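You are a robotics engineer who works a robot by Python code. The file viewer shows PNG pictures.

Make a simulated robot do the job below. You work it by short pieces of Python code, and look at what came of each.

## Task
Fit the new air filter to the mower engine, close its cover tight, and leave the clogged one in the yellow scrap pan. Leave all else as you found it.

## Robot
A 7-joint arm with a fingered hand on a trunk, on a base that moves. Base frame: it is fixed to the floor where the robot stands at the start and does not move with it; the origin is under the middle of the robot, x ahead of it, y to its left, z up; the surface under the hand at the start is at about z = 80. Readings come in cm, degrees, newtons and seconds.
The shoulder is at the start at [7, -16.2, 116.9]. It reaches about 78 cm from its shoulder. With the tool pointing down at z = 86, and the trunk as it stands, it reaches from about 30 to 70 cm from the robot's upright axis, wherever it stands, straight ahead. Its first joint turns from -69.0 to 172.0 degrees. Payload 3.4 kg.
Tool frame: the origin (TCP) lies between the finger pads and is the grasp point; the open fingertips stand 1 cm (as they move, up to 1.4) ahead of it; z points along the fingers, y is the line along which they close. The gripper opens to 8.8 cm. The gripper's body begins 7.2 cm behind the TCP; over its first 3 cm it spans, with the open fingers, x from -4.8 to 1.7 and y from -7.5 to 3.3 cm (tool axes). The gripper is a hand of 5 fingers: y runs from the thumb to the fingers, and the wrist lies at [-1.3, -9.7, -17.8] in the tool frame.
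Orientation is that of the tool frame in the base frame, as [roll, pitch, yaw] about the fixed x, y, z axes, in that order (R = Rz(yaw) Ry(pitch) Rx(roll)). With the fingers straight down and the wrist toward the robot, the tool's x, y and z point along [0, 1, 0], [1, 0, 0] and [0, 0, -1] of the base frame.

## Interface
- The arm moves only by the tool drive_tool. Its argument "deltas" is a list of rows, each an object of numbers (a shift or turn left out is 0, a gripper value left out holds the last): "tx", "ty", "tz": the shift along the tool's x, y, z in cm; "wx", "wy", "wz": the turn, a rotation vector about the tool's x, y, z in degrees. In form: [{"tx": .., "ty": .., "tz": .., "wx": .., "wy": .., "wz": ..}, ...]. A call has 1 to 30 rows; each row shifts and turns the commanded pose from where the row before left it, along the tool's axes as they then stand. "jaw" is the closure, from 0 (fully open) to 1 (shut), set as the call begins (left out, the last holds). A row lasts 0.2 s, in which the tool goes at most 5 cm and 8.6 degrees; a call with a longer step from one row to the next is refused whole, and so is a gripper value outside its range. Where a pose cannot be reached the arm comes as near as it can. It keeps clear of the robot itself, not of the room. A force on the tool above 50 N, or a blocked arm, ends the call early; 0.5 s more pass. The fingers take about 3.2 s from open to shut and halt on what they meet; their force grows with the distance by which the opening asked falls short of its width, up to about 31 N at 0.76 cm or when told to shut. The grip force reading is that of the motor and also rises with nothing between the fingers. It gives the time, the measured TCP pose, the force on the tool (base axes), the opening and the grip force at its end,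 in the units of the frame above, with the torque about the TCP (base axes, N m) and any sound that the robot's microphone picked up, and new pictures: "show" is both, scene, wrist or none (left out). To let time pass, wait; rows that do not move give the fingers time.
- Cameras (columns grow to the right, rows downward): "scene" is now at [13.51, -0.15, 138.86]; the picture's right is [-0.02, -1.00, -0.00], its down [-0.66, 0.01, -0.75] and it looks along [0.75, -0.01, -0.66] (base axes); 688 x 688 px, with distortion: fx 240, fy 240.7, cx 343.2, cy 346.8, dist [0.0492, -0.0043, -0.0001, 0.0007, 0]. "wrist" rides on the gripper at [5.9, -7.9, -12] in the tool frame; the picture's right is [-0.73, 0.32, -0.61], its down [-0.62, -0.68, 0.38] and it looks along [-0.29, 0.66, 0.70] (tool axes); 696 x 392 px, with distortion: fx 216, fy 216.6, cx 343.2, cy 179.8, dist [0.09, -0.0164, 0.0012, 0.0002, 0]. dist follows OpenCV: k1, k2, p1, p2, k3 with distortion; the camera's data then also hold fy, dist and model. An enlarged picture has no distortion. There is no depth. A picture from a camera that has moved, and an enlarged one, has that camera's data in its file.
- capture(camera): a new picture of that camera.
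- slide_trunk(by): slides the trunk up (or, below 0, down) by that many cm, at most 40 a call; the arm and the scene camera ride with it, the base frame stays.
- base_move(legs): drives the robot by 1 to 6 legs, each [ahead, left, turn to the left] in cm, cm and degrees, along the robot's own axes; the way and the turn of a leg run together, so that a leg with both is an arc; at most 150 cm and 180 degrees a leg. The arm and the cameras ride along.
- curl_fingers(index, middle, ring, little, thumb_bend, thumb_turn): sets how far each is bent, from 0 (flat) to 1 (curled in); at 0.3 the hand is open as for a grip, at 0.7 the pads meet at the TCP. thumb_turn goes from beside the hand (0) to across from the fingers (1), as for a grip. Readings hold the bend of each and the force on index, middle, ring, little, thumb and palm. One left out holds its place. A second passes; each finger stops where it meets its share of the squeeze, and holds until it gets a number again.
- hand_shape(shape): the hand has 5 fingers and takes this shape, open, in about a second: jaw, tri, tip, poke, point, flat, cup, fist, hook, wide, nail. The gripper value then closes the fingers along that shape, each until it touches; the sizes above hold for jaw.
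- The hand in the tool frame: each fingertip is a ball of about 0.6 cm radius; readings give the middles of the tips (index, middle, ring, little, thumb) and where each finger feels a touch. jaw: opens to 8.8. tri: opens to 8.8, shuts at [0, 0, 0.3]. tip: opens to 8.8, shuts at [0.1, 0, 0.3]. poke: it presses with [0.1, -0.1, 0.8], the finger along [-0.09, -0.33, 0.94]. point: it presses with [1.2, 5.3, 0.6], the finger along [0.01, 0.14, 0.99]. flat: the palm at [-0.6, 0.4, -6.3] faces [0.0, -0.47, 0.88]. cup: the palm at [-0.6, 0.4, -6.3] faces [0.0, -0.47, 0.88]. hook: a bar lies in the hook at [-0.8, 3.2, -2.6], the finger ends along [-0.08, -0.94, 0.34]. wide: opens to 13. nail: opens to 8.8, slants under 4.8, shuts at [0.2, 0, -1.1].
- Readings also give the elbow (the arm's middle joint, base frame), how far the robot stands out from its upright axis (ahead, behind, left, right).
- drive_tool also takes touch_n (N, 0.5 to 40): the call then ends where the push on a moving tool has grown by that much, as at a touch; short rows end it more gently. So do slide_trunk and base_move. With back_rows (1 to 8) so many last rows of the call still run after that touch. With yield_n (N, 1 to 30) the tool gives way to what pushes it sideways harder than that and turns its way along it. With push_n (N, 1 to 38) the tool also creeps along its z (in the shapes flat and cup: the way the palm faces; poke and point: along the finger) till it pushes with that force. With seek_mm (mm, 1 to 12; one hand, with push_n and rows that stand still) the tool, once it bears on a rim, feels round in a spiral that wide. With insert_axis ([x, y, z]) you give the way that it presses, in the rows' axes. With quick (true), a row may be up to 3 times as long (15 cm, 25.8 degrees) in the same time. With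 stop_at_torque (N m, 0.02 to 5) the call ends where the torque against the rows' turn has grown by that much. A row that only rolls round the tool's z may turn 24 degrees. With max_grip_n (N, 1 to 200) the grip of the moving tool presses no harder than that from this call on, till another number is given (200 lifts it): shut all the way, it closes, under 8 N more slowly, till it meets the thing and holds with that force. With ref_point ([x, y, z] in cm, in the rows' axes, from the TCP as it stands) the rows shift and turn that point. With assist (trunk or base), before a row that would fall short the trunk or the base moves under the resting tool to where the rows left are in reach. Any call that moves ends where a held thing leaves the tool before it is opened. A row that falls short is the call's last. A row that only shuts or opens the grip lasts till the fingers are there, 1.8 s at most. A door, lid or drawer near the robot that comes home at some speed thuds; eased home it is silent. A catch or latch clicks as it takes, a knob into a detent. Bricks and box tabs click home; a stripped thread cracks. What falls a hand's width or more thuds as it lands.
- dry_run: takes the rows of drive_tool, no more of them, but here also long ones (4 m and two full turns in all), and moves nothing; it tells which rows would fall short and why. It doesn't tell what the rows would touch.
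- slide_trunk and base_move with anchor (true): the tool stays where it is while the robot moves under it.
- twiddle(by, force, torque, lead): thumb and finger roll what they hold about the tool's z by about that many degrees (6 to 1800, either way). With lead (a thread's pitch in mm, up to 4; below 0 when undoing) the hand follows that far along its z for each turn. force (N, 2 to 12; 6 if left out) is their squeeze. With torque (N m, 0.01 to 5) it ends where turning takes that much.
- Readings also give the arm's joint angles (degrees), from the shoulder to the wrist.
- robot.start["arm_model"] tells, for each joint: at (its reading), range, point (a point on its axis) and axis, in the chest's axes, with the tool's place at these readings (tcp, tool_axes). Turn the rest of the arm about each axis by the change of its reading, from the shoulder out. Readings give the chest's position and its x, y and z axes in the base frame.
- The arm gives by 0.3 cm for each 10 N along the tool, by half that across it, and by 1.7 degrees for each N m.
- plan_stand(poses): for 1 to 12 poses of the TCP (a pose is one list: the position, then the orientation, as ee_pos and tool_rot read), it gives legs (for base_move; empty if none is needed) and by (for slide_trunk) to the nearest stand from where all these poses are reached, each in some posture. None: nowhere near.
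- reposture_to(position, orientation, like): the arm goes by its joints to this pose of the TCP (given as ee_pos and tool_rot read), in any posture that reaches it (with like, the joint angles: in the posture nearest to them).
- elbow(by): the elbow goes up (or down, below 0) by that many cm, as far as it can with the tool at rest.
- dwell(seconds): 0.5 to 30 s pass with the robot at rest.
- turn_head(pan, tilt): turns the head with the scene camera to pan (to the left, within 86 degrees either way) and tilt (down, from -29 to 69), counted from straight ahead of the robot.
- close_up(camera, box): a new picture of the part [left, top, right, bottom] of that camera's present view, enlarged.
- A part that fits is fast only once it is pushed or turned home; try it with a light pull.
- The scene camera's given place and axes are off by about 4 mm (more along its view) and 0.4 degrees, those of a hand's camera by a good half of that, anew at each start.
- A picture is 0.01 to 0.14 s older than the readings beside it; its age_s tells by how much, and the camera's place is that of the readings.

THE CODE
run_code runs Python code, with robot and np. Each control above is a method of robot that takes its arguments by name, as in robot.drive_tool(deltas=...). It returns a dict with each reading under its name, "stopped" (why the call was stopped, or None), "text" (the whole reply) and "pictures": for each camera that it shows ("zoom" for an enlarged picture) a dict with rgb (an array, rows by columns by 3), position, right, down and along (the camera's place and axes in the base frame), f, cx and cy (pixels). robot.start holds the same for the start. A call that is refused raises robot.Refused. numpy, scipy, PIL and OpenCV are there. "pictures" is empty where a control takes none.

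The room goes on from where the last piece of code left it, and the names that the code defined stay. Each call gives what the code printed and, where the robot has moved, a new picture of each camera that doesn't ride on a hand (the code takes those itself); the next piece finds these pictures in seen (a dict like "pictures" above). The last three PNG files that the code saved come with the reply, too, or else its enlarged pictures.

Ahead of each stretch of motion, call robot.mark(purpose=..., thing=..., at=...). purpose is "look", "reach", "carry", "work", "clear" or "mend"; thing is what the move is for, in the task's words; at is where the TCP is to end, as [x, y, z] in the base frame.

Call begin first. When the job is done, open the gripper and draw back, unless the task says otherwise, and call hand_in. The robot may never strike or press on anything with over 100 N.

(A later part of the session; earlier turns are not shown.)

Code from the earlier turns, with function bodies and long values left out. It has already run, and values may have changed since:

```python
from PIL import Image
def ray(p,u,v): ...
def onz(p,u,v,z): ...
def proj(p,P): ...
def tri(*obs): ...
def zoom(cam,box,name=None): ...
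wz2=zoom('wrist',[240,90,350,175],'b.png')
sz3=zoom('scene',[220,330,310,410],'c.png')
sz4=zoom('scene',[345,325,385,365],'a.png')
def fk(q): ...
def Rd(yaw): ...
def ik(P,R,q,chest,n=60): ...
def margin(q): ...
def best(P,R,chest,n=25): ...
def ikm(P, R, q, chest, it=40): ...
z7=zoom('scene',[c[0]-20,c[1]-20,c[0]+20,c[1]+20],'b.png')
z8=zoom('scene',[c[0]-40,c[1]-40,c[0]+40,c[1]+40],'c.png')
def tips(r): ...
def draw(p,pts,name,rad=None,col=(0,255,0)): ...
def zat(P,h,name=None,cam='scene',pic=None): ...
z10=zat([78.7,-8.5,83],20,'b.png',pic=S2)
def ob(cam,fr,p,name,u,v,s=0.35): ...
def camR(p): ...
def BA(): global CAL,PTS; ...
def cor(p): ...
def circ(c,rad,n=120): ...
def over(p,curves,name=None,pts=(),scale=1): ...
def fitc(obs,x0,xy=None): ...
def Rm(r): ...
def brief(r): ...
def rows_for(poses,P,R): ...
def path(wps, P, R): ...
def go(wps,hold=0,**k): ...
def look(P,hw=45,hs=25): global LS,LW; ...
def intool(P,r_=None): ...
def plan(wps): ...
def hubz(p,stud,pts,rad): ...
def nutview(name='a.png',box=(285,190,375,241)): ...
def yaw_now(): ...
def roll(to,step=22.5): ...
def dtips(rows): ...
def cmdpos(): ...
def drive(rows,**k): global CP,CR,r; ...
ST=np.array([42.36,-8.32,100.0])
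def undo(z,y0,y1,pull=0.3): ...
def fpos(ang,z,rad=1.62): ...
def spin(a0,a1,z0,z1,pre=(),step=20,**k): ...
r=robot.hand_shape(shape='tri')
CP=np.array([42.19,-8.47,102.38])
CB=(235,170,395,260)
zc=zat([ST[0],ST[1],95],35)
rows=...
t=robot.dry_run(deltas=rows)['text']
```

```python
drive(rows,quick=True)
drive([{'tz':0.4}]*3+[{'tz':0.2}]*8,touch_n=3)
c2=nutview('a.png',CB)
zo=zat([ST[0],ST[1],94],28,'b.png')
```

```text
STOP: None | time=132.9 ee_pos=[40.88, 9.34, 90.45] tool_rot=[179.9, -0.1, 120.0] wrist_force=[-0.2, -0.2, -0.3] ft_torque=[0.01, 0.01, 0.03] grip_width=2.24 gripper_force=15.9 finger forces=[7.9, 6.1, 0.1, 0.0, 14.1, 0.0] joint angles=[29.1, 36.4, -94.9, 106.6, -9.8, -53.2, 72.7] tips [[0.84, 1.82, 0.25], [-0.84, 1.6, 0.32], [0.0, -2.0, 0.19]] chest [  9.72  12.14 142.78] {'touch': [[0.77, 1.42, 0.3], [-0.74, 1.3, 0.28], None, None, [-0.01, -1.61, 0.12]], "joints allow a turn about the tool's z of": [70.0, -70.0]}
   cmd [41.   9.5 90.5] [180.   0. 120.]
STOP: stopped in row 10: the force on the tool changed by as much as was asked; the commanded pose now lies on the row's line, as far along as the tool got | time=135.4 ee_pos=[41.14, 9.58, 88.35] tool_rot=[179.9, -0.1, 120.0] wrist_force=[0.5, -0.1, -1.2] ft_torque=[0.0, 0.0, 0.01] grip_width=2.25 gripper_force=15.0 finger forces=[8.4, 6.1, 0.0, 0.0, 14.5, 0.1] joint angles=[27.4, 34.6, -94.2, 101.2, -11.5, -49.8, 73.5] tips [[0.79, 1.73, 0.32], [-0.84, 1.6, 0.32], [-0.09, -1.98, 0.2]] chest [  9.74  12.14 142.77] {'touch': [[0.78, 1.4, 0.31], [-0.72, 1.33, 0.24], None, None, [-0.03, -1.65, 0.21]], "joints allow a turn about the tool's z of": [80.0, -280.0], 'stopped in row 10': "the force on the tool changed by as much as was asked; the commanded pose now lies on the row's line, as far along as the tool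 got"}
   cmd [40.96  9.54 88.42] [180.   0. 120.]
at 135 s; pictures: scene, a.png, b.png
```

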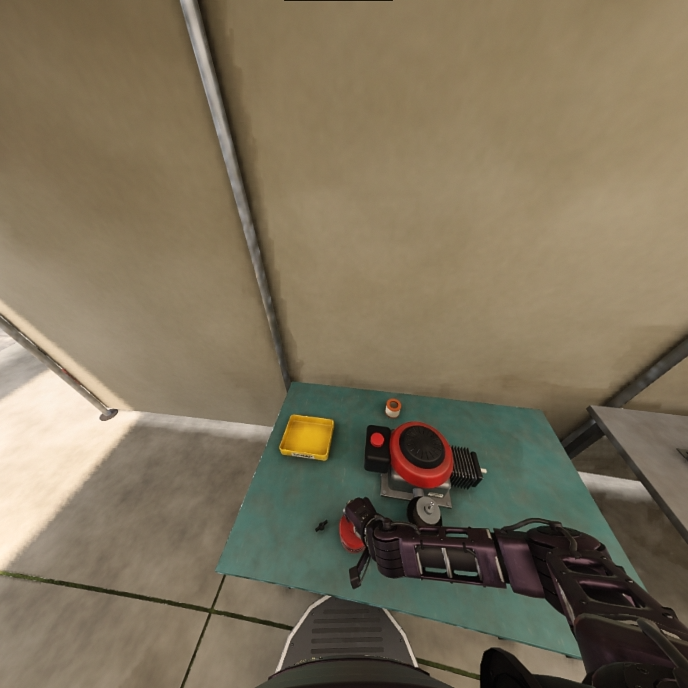

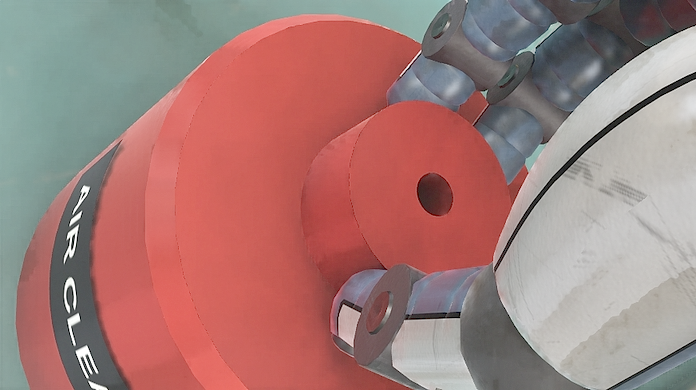

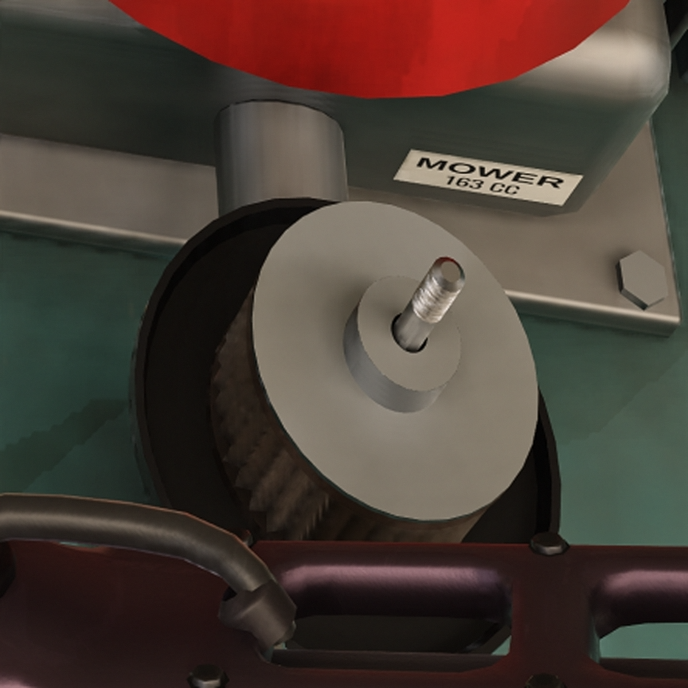

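```python
print('plate',fitc([(zo,[(253,320),(275,245),(352,201),(440,228),(510,302),(538,400),(510,480),(430,520),(340,487),(275,405)])],[ST[0],ST[1],95,3],ST))
print('boss top',fitc([(zo,[(357,320),(370,286),(395,276),(460,345),(450,379),(420,392),(380,371)])],[ST[0],ST[1],96,1],ST))
print('boss bot',fitc([(zo,[(344,345),(355,380),(380,405),(410,412),(432,403)])],[ST[0],ST[1],96,1],ST))
print('hole',fitc([(zo,[(392,328),(400,347),(415,353),(426,342)])],[ST[0],ST[1],96,0.4],ST),onz(cor(zo),448,272,100.05))
COV=np.array([41.0,9.5,88.4])
robot.mark(purpose='clear',thing='air filter cover',at=[41,9.5,92])
drive([{'tz':0}]*3+[{'tz':-0.3},{'tz':-1.0},{'tz':-2.0}],jaw=0.42)
wcv=zat([41,9.5,86],60,'c.png','wrist')
robot.mark(purpose='reach',thing='plate on the clogged filter',at=[42.4,-8.3,96.6])
rows=plan([([41,7,98],128,3,8),([41.6,0,102.5],145,3,8),([ST[0],ST[1],102.5],165,2.5,8),([ST[0],ST[1],99.5],165,1.2)])
t=robot.dry_run(deltas=rows)['text'];print(len(rows),t);assert t.startswith('every')
drive(rows)
look([ST[0],ST[1],95],50,28)
```

```text
plate (array([42.35, -8.33, 95.03,  2.77]), np.float64(0.038))
boss top (array([42.35, -8.32, 96.38,  1.  ]), np.float64(0.024))
boss bot (array([42.36, -8.32, 95.06,  1.01]), np.float64(0.032))
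hole (array([42.36, -8.32, 96.43,  0.35]), np.float64(0.033)) [ 42.33  -8.28 100.05]
STOP: None | time=138.0 ee_pos=[40.97, 9.43, 91.81] tool_rot=[179.9, -0.1, 120.0] wrist_force=[0.4, -0.3, -0.4] ft_torque=[0.0, 0.0, -0.03] grip_width=5.08 gripper_force=0.0 finger forces=[0.0, 0.0, 0.0, 0.0, 0.1, 0.0] joint angles=[29.1, 37.2, -93.5, 109.4, -8.3, -54.9, 70.8] tips [[0.69, 3.08, 0.32], [-0.62, 3.1, 0.37], [-0.01, -3.27, 0.25]] chest [  9.71  12.14 142.78] {"joints allow a turn about the tool's z of": [70.0, -80.0]}
   cmd [40.96  9.54 91.72] [180.   0. 120.]
13 every row is in reach
fingertips at the last pose, as now bent (base frame): [[42.5, -5.2, 99.2], [43.9, -5.5, 99.2], [44.2, -9.5, 104.2], [45.2, -9.8, 104.7], [41.6, -11.4, 99.1]]
STOP: None | time=141.9 ee_pos=[42.35, -8.38, 99.45] tool_rot=[179.8, 0.4, 165.0] wrist_force=[0.2, 0.0, 0.0] ft_torque=[0.03, 0.01, -0.02] grip_width=5.08 gripper_force=0.0 finger forces=[0.1, 0.0, 0.0, 0.1, 0.1, 0.1] joint angles=[79.3, 64.6, -136.0, 109.8, 113.1, -9.2, -65.6] tips [[0.69, 3.08, 0.32], [-0.62, 3.1, 0.37], [-0.01, -3.27, 0.25]] chest [  9.89  11.98 142.68] {"joints allow a turn about the tool's z of": [0.0, -200.0]}
   cmd [42.36 -8.32 99.5 ] [180.   0. 165.]
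at 142 s; pictures: scene, c.png, a.png, b.png
```

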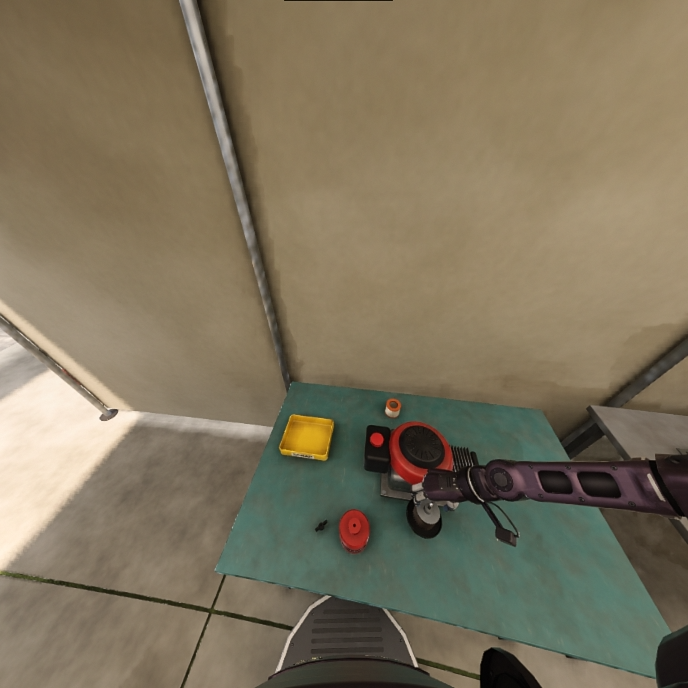

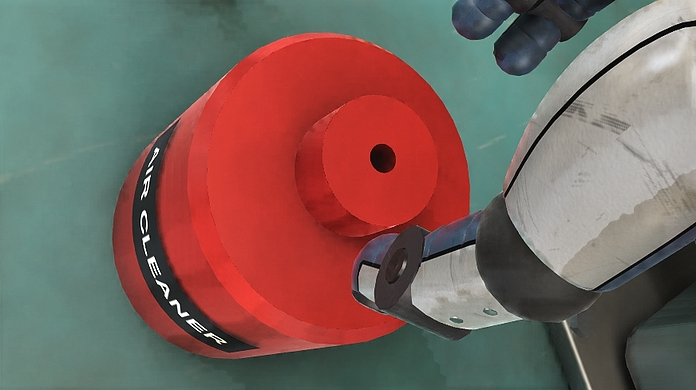

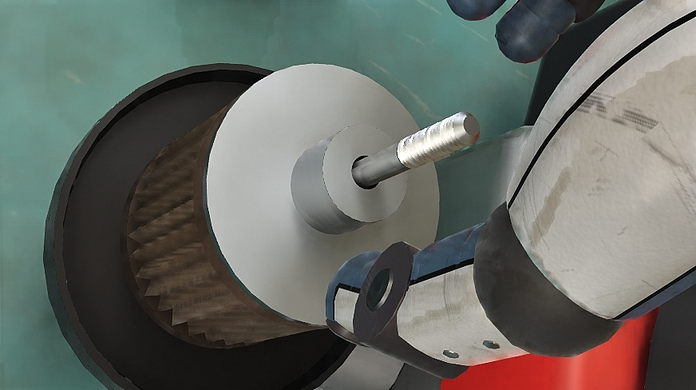

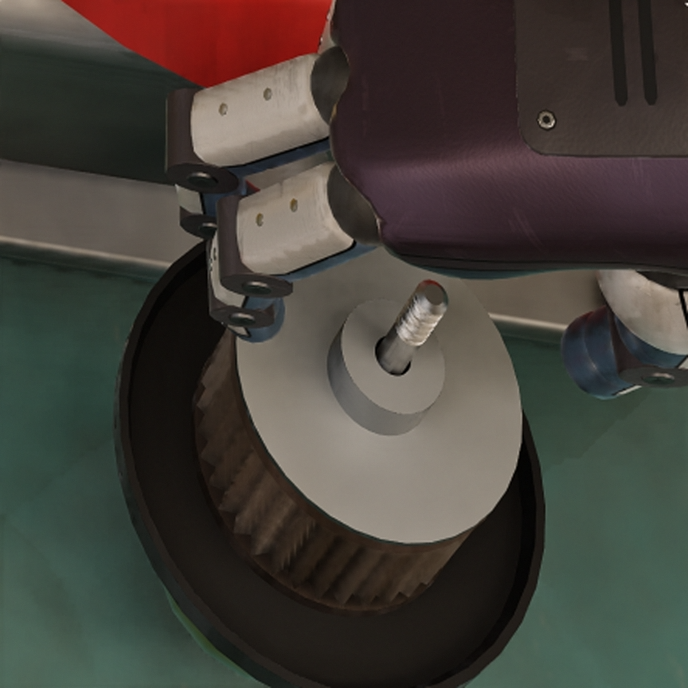

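```python
go([([ST[0],ST[1],96.15],165,0.7)],hold=6,jaw=1.0,max_grip_n=10)
PB=(255,180,385,253)
p0=nutview('a.png',PB);rP0=r
robot.mark(purpose='carry',thing='plate on the clogged filter',at=[40,-23,81.5])
drive([{'tz':-0.3}]*2+[{'tz':-0.5}]*12,touch_n=10)
p1=nutview('b.png',PB);rP1=r
zp=zat([ST[0],ST[1],96],30,'c.png')
```

```text
STOP: None | time=144.6 ee_pos=[42.3, -8.31, 96.11] tool_rot=[179.8, 0.1, 165.0] wrist_force=[0.3, 0.2, 0.7] ft_torque=[-0.03, 0.01, -0.01] grip_width=1.25 gripper_force=8.7 finger forces=[4.0, 3.9, 0.1, 0.1, 6.9, 0.0] joint angles=[64.7, 63.5, -122.9, 103.2, 115.3, -11.1, -71.9] tips [[0.74, 0.96, 0.28], [-0.8, 1.01, 0.34], [0.06, -1.52, 0.25]] chest [  9.79  12.04 142.65] {'mean force': [0.21, 0.33, 0.33], 'touch': [[0.53, 0.69, 0.32], [-0.55, 0.76, 0.33], None, None, [0.04, -1.1, 0.18]], "joints allow a turn about the tool's z of": [10.0, -210.0]}
   cmd [42.36 -8.32 96.15] [180.   0. 165.]
STOP: None | time=147.8 ee_pos=[42.34, -8.31, 102.67] tool_rot=[179.8, 0.2, 165.1] wrist_force=[-0.3, -0.2, -0.9] ft_torque=[0.01, 0.0, 0.0] grip_width=1.22 gripper_force=10.1 finger forces=[4.9, 5.5, 0.0, 0.0, 9.1, 0.1] joint angles=[75.8, 71.5, -124.0, 115.2, 97.4, -18.8, -51.2] tips [[0.71, 0.94, 0.34], [-0.8, 1.01, 0.34], [-0.08, -1.51, 0.27]] chest [  9.76  12.03 142.66] {'touch': [[0.45, 0.69, 0.23], [-0.56, 0.77, 0.33], None, None, [-0.05, -1.08, 0.13]], "joints allow a turn about the tool's z of": [0.0, -200.0]}
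   cmd [ 42.36  -8.32 102.75] [180.   0. 165.]
at 148 s; pictures: scene, a.png, b.png, c.png
```

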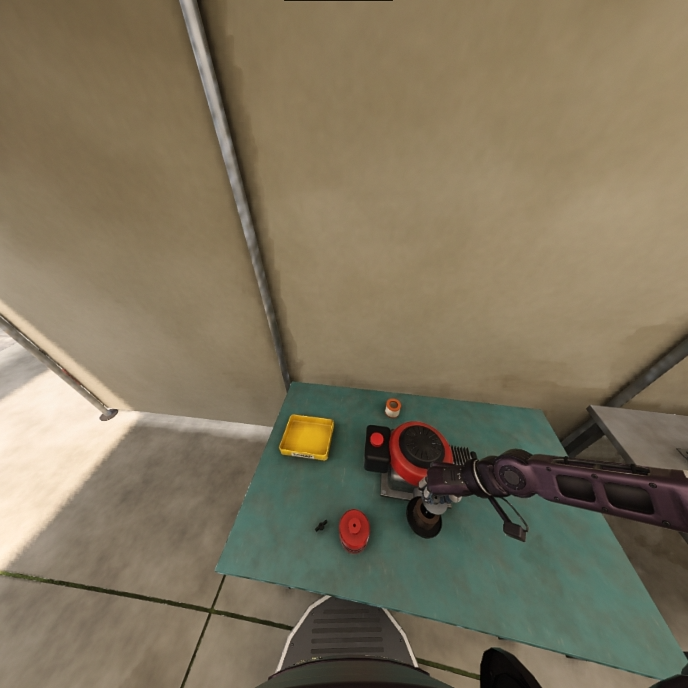

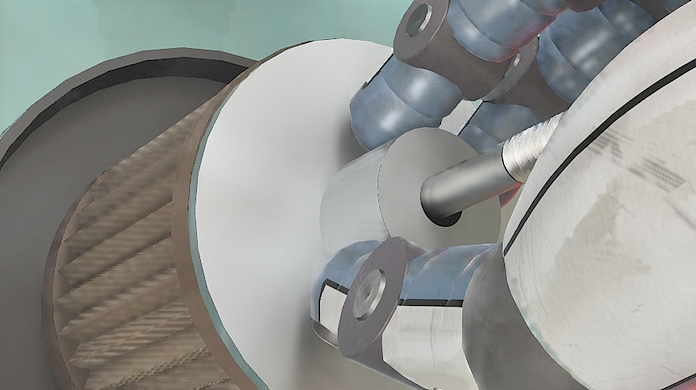

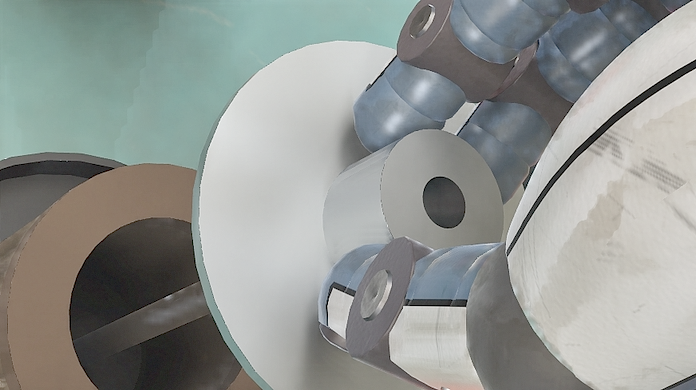

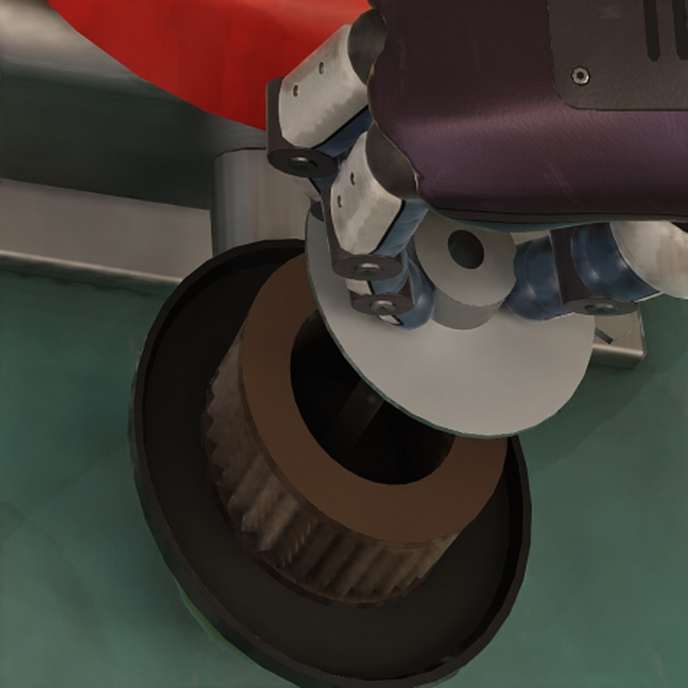

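```python
rows=plan([([41.5,-13,103.2],150,2.5),([39.5,-21,99],128,3.2),([39,-23,90],115,3.2),([39,-23,83.2],115,2.3)])
t=robot.dry_run(deltas=rows+[{'tz':2}])['text'];print(len(rows),t);assert t.startswith('every')
drive(rows)
drive([{'tz':0.4}]*2+[{'tz':0.2}]*9,touch_n=2.5)
p2=nutview('a.png',PB)
zf2=zat([ST[0],ST[1],94],26,'b.png')
```

```text
11 every row is in reach
fingertips at the last pose, as now bent (base frame): [[39.6, -22.0, 80.8], [40.4, -23.3, 80.8], [39.6, -25.1, 86.6], [39.9, -26.0, 87.0], [37.8, -23.7, 80.9]]
STOP: None | time=151.0 ee_pos=[39.01, -22.93, 83.18] tool_rot=[179.9, 0.1, 115.2] wrist_force=[-0.5, -0.1, -0.3] ft_torque=[0.02, -0.06, 0.0] grip_width=1.33 gripper_force=10.3 finger forces=[5.8, 5.2, 0.1, 0.1, 9.0, 0.0] joint angles=[-9.3, 52.7, -38.3, 69.3, 132.7, -11.4, -91.2] tips [[0.71, 1.01, 0.26], [-0.8, 1.01, 0.34], [0.0, -1.52, 0.25]] chest [  9.85  11.92 142.69] {'touch': [[0.54, 0.7, 0.28], [-0.47, 0.86, 0.35], None, None, [0.09, -1.11, 0.22]], "joints allow a turn about the tool's z of": [360.0, -130.0]}
   cmd [ 39.  -23.   83.2] [180.   0. 115.]
STOP: stopped in row 8: the force on the tool changed by as much as was asked; the commanded pose now lies on the row's line, as far along as the tool got | time=153.1 ee_pos=[39.07, -22.94, 81.66] tool_rot=[-180.0, 0.2, 115.2] wrist_force=[0.4, -0.1, -0.3] ft_torque=[0.0, 0.0, -0.01] grip_width=1.27 gripper_force=10.7 finger forces=[5.3, 5.4, 0.0, 0.0, 9.0, 0.1] joint angles=[-8.7, 48.8, -35.6, 64.2, 131.5, -14.2, -94.1] tips [[0.61, 0.87, 0.32], [-0.8, 1.01, 0.34], [0.0, -1.52, 0.25]] chest [  9.85  11.91 142.67] {'touch': [[0.47, 0.68, 0.34], [-0.62, 0.82, 0.3], None, None, [-0.08, -1.12, 0.24]], "joints allow a turn about the tool's z of": [210.0, -70.0], 'stopped in row 8': "the force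 on the tool changed by as much as was asked; the commanded pose now lies on the row's line, as far along as the tool got"}
   cmd [ 39.11 -22.99  81.61] [180.   0. 115.]
at 153 s; pictures: scene, a.png, b.png
```

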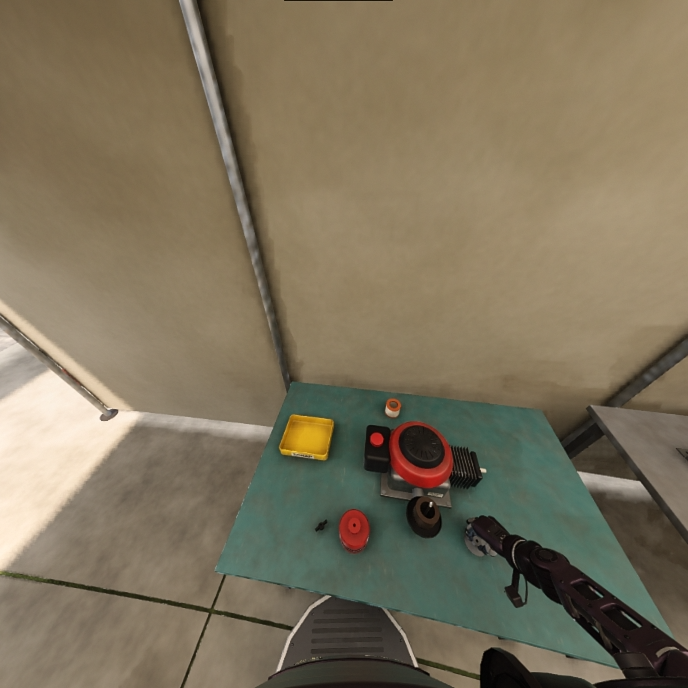

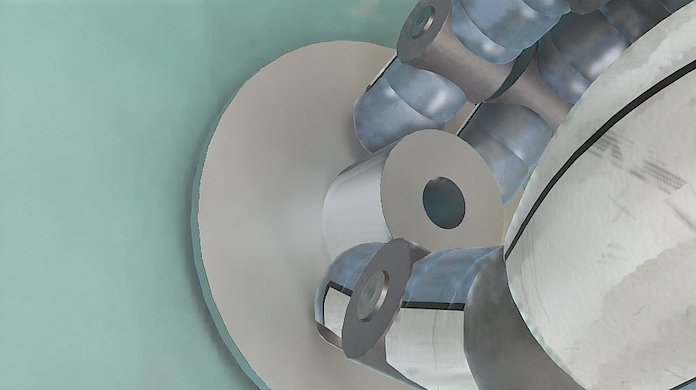

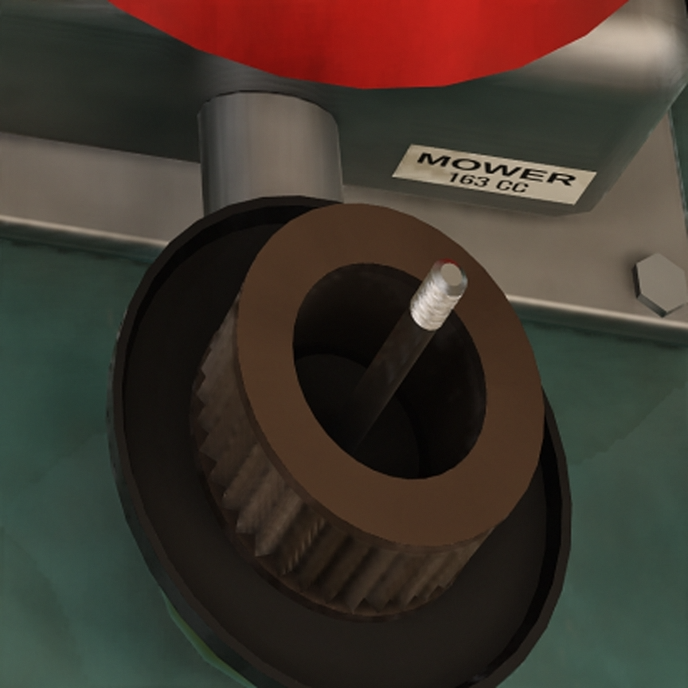

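```python
print('old top',fitc([(zf2,[(236,330),(262,248),(345,204),(440,228),(515,305),(546,410),(520,500),(430,546),(335,518),(260,430)])],[ST[0],ST[1],95,3],ST))
print('old inner',fitc([(zf2,[(292,345),(315,280),(365,263),(486,390),(470,450),(415,479),(350,456),(307,400)])],[ST[0],ST[1],95,1.7],ST))
print('old bottom',fitc([(zf2,[(192,420),(205,495),(250,572),(310,613),(370,624)])],[ST[0],ST[1],90,2.7],ST))
PL=np.array([39.05,-22.98,81.62])
robot.mark(purpose='clear',thing='plate on the clogged filter',at=[39,-23,85])
drive([{'tz':0}]*3+[{'tz':-0.3},{'tz':-1.0},{'tz':-2.0}],jaw=0.05)
wpl=zat([39,-23,81],45,'c.png','wrist')
robot.mark(purpose='reach',thing='clogged air filter',at=[42.4,-8.3,94.4])
rows=plan([([39.3,-22,94],115,3.2),([40.5,-17,102],120,3.2),([ST[0],ST[1],102],130,3),([ST[0],ST[1],97],130,1.7),([ST[0],ST[1],94.4],130,0.9)])
t=robot.dry_run(deltas=rows)['text'];print(len(rows),t);assert t.startswith('every')
drive(rows)
look([ST[0],ST[1],94],60,30)
```

```text
old top (array([42.35, -8.33, 94.8 ,  2.82]), np.float64(0.056))
old inner (array([42.35, -8.33, 94.8 ,  1.77]), np.float64(0.034))
old bottom (array([42.35, -8.33, 88.87,  2.63]), np.float64(0.057))
STOP: None | time=156.5 ee_pos=[39.08, -23.1, 84.95] tool_rot=[-180.0, 0.1, 115.1] wrist_force=[0.5, 0.4, -0.1] ft_torque=[0.0, 0.02, -0.04] grip_width=8.06 gripper_force=0.1 finger forces=[0.0, 0.0, 0.0, 0.1, 0.0, 0.1] joint angles=[-10.0, 57.1, -40.5, 75.1, 131.1, -8.2, -85.7] tips [[0.67, 4.66, 0.28], [-0.85, 4.8, 0.22], [-0.03, -4.92, 0.21]] chest [  9.85  11.92 142.68] {"joints allow a turn about the tool's z of": [60.0, -150.0]}
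   cmd [ 39.11 -22.99  84.91] [180.   0. 115.]
15 every row is in reach
fingertips at the last pose, as now bent (base frame): [[45.4, -4.8, 94.1], [46.5, -5.9, 94.1], [43.2, -10.3, 99.0], [43.7, -11.2, 99.6], [38.5, -11.5, 94.2]]
STOP: None | time=160.5 ee_pos=[42.33, -8.21, 94.36] tool_rot=[179.8, -0.1, 130.2] wrist_force=[0.0, -0.3, 0.4] ft_torque=[0.01, -0.01, 0.01] grip_width=8.06 gripper_force=0.0 finger forces=[0.1, 0.0, 0.0, 0.1, 0.0, 0.1] joint angles=[-13.9, 50.8, -25.3, 109.7, 44.9, -35.9, -12.2] tips [[0.67, 4.66, 0.28], [-0.85, 4.8, 0.22], [-0.03, -4.92, 0.21]] chest [  9.87  11.97 142.7 ] {"joints allow a turn about the tool's z of": [60.0, -240.0]}
   cmd [42.36 -8.32 94.4 ] [180.   0. 130.]
at 161 s; pictures: scene, c.png, a.png, b.png
```

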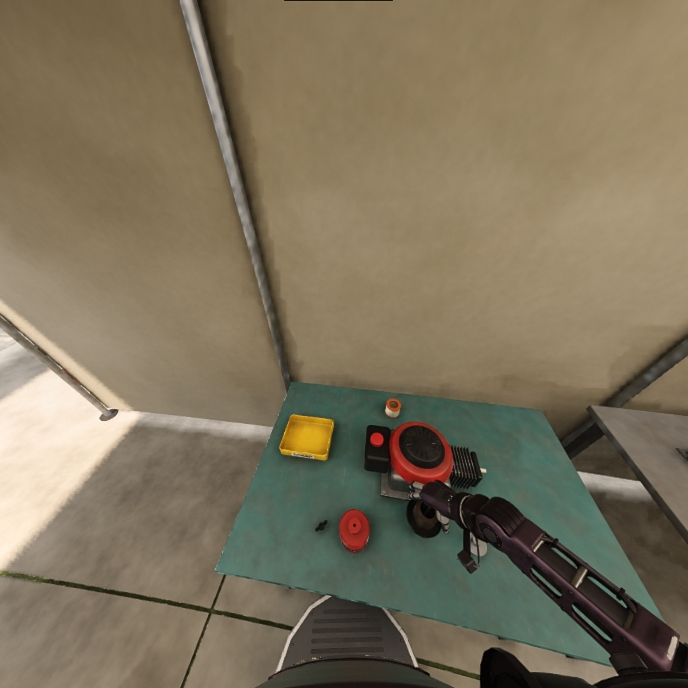

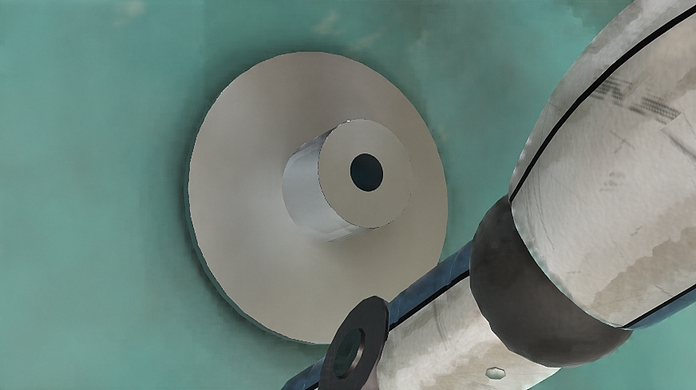

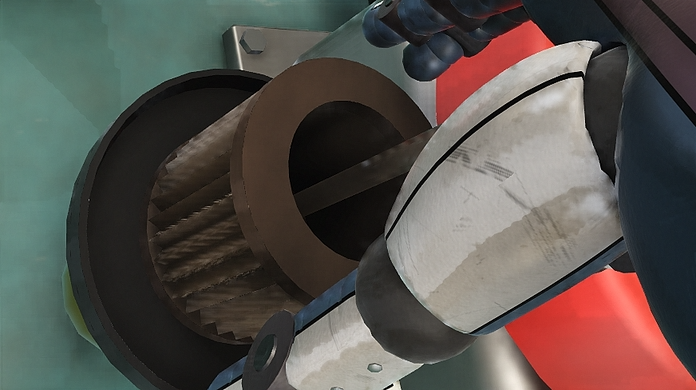

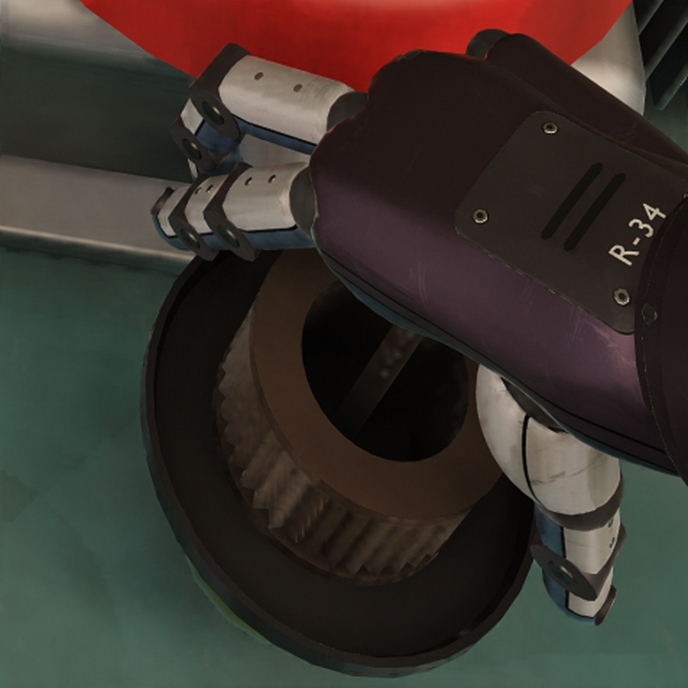

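```python
drive([{'tz':0}]*9,jaw=1.0,max_grip_n=14)
FB=(235,165,415,266)
f0=nutview('a.png',FB);rF0=r
robot.mark(purpose='carry',thing='clogged air filter',at=[68.5,24,85])
drive([{'tz':-0.3}]*3+[{'tz':-0.5}]*3,touch_n=15)
f1=nutview('b.png',FB)
```

```text
STOP: None | time=163.9 ee_pos=[42.34, -8.22, 94.35] tool_rot=[179.8, -0.1, 130.2] wrist_force=[1.1, -0.3, -0.2] ft_torque=[-0.01, -0.01, 0.0] grip_width=4.87 gripper_force=13.7 finger forces=[7.3, 6.7, 0.0, 0.0, 13.4, 0.1] joint angles=[-13.9, 50.8, -25.3, 109.7, 44.9, -35.8, -12.2] tips [[0.84, 2.97, 0.39], [-0.73, 2.98, 0.25], [0.03, -3.23, 0.35]] chest [  9.87  11.96 142.7 ] {'mean force': [0.23, 0.21, 0.16], 'touch': [[0.7, 2.61, 0.39], [-0.56, 2.78, 0.33], None, None, [-0.03, -2.86, 0.29]], "joints allow a turn about the tool's z of": [60.0, -240.0]}
   cmd [42.36 -8.32 94.4 ] [180.   0. 130.]
STOP: None | time=165.6 ee_pos=[42.36, -8.33, 96.7] tool_rot=[179.8, -0.1, 130.2] wrist_force=[-0.1, 0.8, -0.6] ft_torque=[-0.01, 0.0, 0.02] grip_width=4.84 gripper_force=13.8 finger forces=[7.6, 6.4, 0.0, 0.0, 14.1, 0.0] joint angles=[-15.6, 52.0, -21.8, 114.7, 44.7, -39.6, -10.1] tips [[0.69, 2.97, 0.27], [-0.73, 2.98, 0.25], [0.13, -3.2, 0.27]] chest [  9.86  11.96 142.67] {'touch': [[0.72, 2.56, 0.31], [-0.61, 2.64, 0.32], None, None, [0.18, -2.84, 0.37]], "joints allow a turn about the tool's z of": [70.0, -240.0]}
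   cmd [42.36 -8.32 96.8 ] [180.   0. 130.]
at 166 s; pictures: scene, a.png, b.png
```

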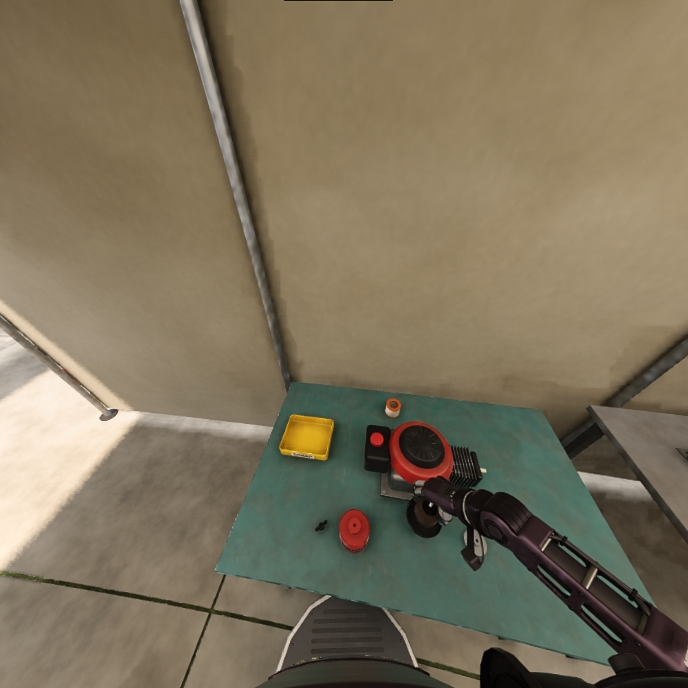

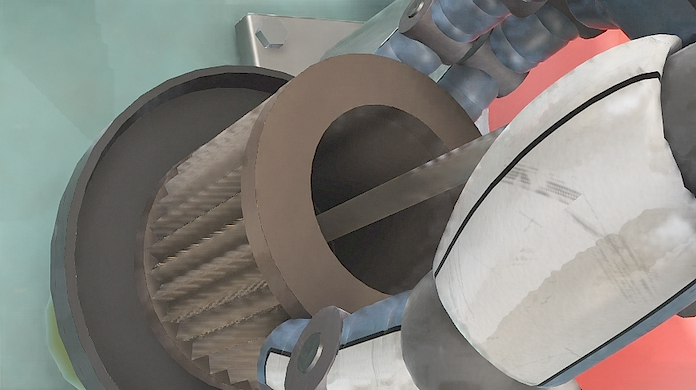

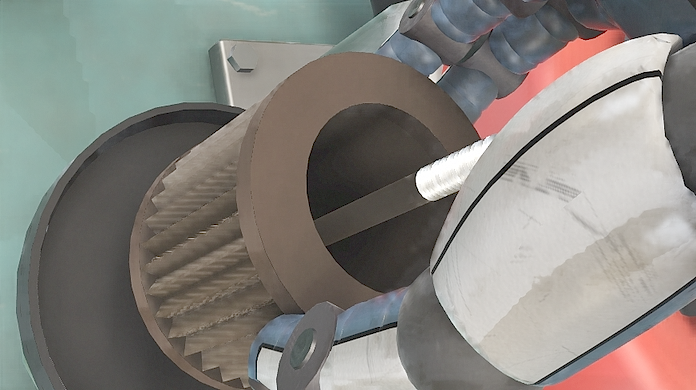

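```python
cs=[tri((cor(sz3),*a),(cor(z8),*b),(cor(wz2),*c))[0] for a,b,c in [((80,397),(122,447),(210,122)),((228,183),(238,214),(333,60)),((570,214),(562,250),(491,238)),((473,446),(484,503),(391,329))]]
PAN=np.mean(cs,0);print(cs,PAN)
rows=plan([([ST[0],ST[1],106.8],130,1.5),([46,-1,108],128,3),([62,18,107],120,4),([PAN[0]-0.5,PAN[1]-0.5,104],120,3)])
t=robot.dry_run(deltas=rows)['text'];print(len(rows),t);assert t.startswith('every')
drive(rows);print(r['elbow'])
zs=zat([ST[0],ST[1],93],26,'a.png')
f2=nutview('b.png',FB)
```

```text
[array([64.2 , 34.31, 84.17]), array([77.19, 32.14, 83.67]), array([74.02, 15.99, 84.26]), array([61.15, 18.07, 84.05])] [69.14 25.13 84.04]
21 every row is in reach
fingertips at the last pose, as now bent (base frame): [[70.7, 26.8, 103.8], [71.4, 25.6, 103.8], [69.2, 22.7, 109.6], [69.6, 21.7, 110.0], [65.6, 23.3, 103.8]]
STOP: None | time=171.0 ee_pos=[68.51, 24.7, 104.16] tool_rot=[179.7, -0.1, 120.2] wrist_force=[0.3, -0.1, 0.5] ft_torque=[0.04, -0.01, 0.0] grip_width=4.82 gripper_force=14.2 finger forces=[7.3, 6.2, 0.0, 0.0, 13.4, 0.0] joint angles=[52.7, -3.4, -63.2, 53.7, 29.8, -52.8, 23.7] tips [[0.69, 2.97, 0.27], [-0.73, 2.98, 0.25], [0.13, -3.19, 0.28]] chest [  9.97  12.25 142.68] {'touch': [[0.74, 2.52, 0.43], [-0.52, 2.65, 0.24], None, None, [0.11, -2.84, 0.29]], "joints allow a turn about the tool's z of": [40.0, -40.0]}
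   cmd [ 68.64  24.63 104.  ] [180.   0. 120.]
[42.2, 0.55, 125.09]
at 171 s; pictures: scene, a.png, b.png
```

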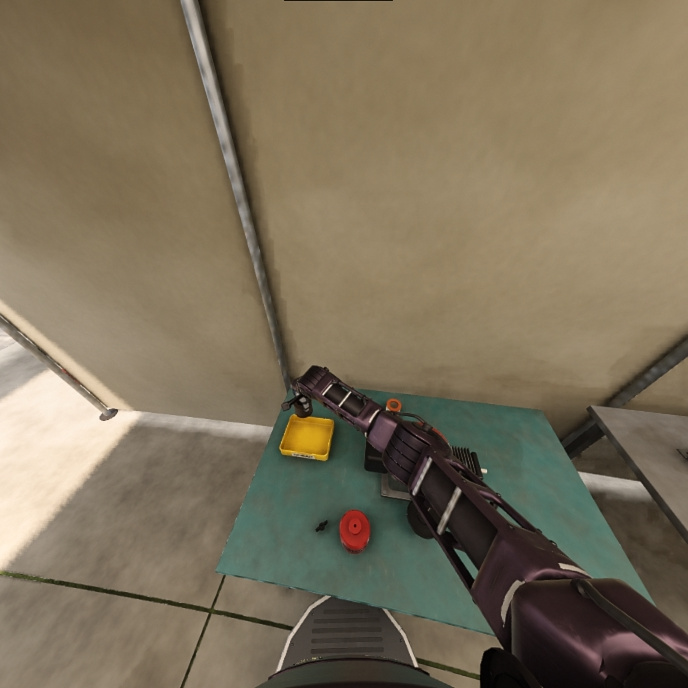

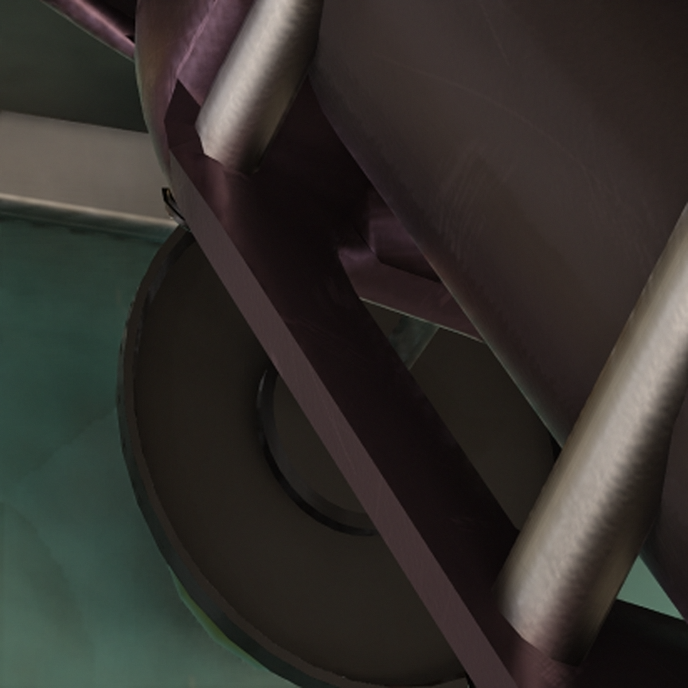

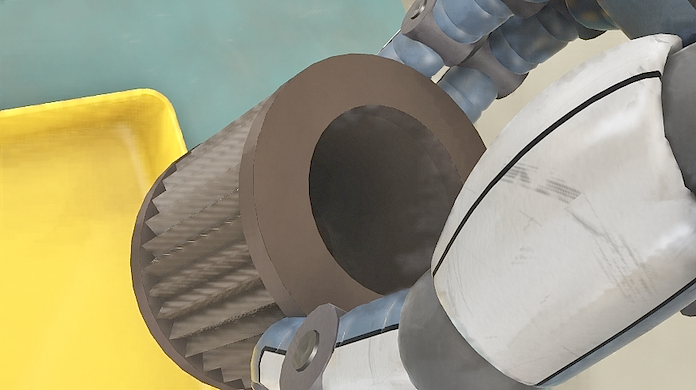

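```python
def trunk(by,**k):
    global r,CP
    r=robot.slide_trunk(by=by,**k);brief(r);CP=cmdpos();print('   cmd',CP,'elbow',r['elbow'])
trunk(-17)
drive([{'tz':0.4}]*2+[{'tz':0.2}]*12,touch_n=2.5);print(r['elbow'])
look([PAN[0],PAN[1],83],90,45)
```

```text
STOP: None | time=173.6 ee_pos=[68.61, 24.83, 87.39] tool_rot=[179.7, -0.1, 120.2] wrist_force=[0.0, 0.1, -0.4] ft_torque=[0.03, -0.02, 0.0] grip_width=4.84 gripper_force=13.3 finger forces=[6.9, 6.7, 0.0, 0.0, 13.4, 0.0] joint angles=[52.9, -3.2, -63.5, 54.0, 30.1, -52.9, 24.0] tips [[0.73, 2.91, 0.26], [-0.73, 2.98, 0.25], [-0.02, -3.21, 0.33]] chest [  9.91  12.25 125.66] {'touch': [[0.66, 2.66, 0.39], [-0.55, 2.62, 0.29], None, None, [-0.02, -2.78, 0.32]]}
   cmd [68.45 24.72 87.19] elbow [41.92, 0.25, 108.25]
STOP: stopped in row 11: the force on the tool changed by as much as was asked; the commanded pose now lies on the row's line, as far along as the tool got | time=176.3 ee_pos=[68.37, 24.85, 85.22] tool_rot=[179.7, -0.1, 120.2] wrist_force=[-0.2, 0.5, -0.6] ft_torque=[-0.03, 0.01, -0.03] grip_width=4.84 gripper_force=13.6 finger forces=[7.1, 6.4, 0.1, 0.1, 13.3, 0.1] joint angles=[60.0, -2.5, -83.9, 49.0, 42.0, -43.0, 33.8] tips [[0.73, 2.91, 0.26], [-0.73, 2.98, 0.25], [-0.02, -3.21, 0.33]] chest [  9.91  12.25 125.65] {'touch': [[0.68, 2.55, 0.26], [-0.56, 2.54, 0.26], None, None, [0.08, -2.79, 0.22]], "joints allow a turn about the tool's z of": [40.0, -20.0], 'stopped in row 11': "the force on the tool changed by as much as was asked; the commanded pose now lies on the row's line, as far along as the tool got"}
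   cmd [68.45 24.73 85.1 ] [180.   0. 120.]
[43.78, 0.16, 110.75]
at 176 s; pictures: scene, a.png, b.png
```

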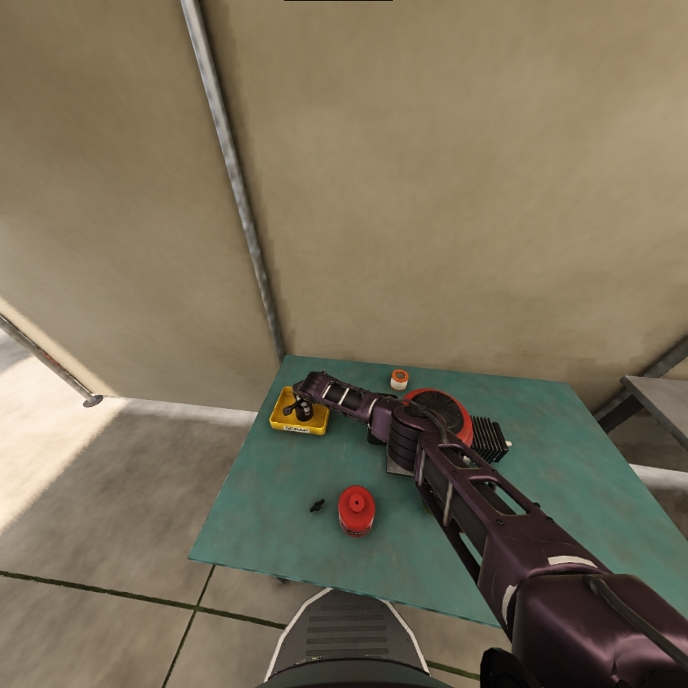

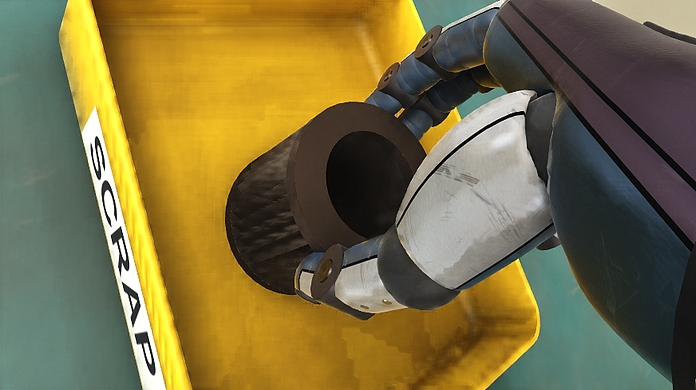

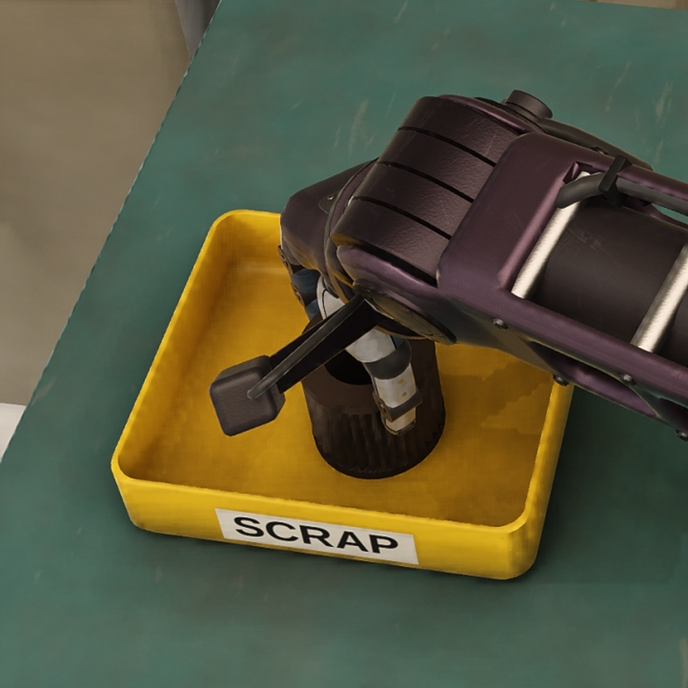

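```python
for p,uv in[(sz4,(326,240)),(z7,(361,282)),(z10,(363,278))]: print(onz(cor(p),*uv,85.1))
robot.mark(purpose='clear',thing='clogged air filter',at=[68.5,24.7,92])
drive([{'tz':0}]*4+[{'tz':-0.5},{'tz':-1.5},{'tz':-2.5}],jaw=0.03)
NF=np.array([80.0,-7.95,85.1])
robot.mark(purpose='reach',thing='new air filter',at=[80,-8,84.6])
rows=plan([([71,21,96],116,3),([77.5,6,97],103,4),([NF[0],NF[1],94.5],92,3)])
t=robot.dry_run(deltas=rows)['text'];print(len(rows),t);assert t.startswith('every')
drive(rows);print(r['elbow'])
look([NF[0],NF[1],83],45,60)
Wn=robot.capture(camera='wrist')['pictures']['wrist'];Image.fromarray(Wn['rgb']).save('c.png')
```

```text
[80.   -7.99 85.1 ]
[79.95 -7.98 85.1 ]
[79.96 -7.99 85.1 ]
STOP: None | time=179.4 ee_pos=[68.57, 24.66, 89.59] tool_rot=[179.6, -0.1, 120.2] wrist_force=[-0.3, -0.1, 0.3] ft_torque=[0.0, 0.0, -0.02] grip_width=8.49 gripper_force=0.0 finger forces=[0.0, 0.0, 0.0, 0.2, 0.1, 0.0] joint angles=[63.5, 0.9, -81.8, 58.3, 42.4, -50.3, 35.8] tips [[0.74, 4.9, 0.33], [-0.6, 5.01, 0.33], [0.0, -4.89, 0.25]] chest [  9.91  12.24 125.65] {"joints allow a turn about the tool's z of": [60.0, -40.0]}
   cmd [68.45 24.73 89.6 ] [180.   0. 120.]
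13 every row is in reach
fingertips at the last pose, as now bent (base frame): [[84.8, -7.1, 94.2], [85.0, -8.5, 94.2], [79.5, -10.1, 99.2], [79.5, -11.1, 99.7], [75.2, -8.1, 94.3]]
STOP: None | time=182.8 ee_pos=[80.01, -8.08, 94.22] tool_rot=[179.9, -0.1, 92.2] wrist_force=[0.3, -0.4, -0.5] ft_torque=[0.01, -0.01, -0.02] grip_width=8.49 gripper_force=0.1 finger forces=[0.0, 0.1, 0.0, 0.0, 0.0, 0.1] joint angles=[69.4, 23.6, -69.8, 41.0, 58.2, -47.3, 17.9] tips [[0.74, 4.9, 0.33], [-0.6, 5.01, 0.33], [0.0, -4.89, 0.25]] chest [  9.92  12.14 125.69] {"joints allow a turn about the tool's z of": [50.0, -10.0]}
   cmd [80.   -7.95 94.5 ] [180.   0.  92.]
[44.64, -13.98, 116.38]
at 183 s; pictures: scene, a.png, b.png, c.png
```

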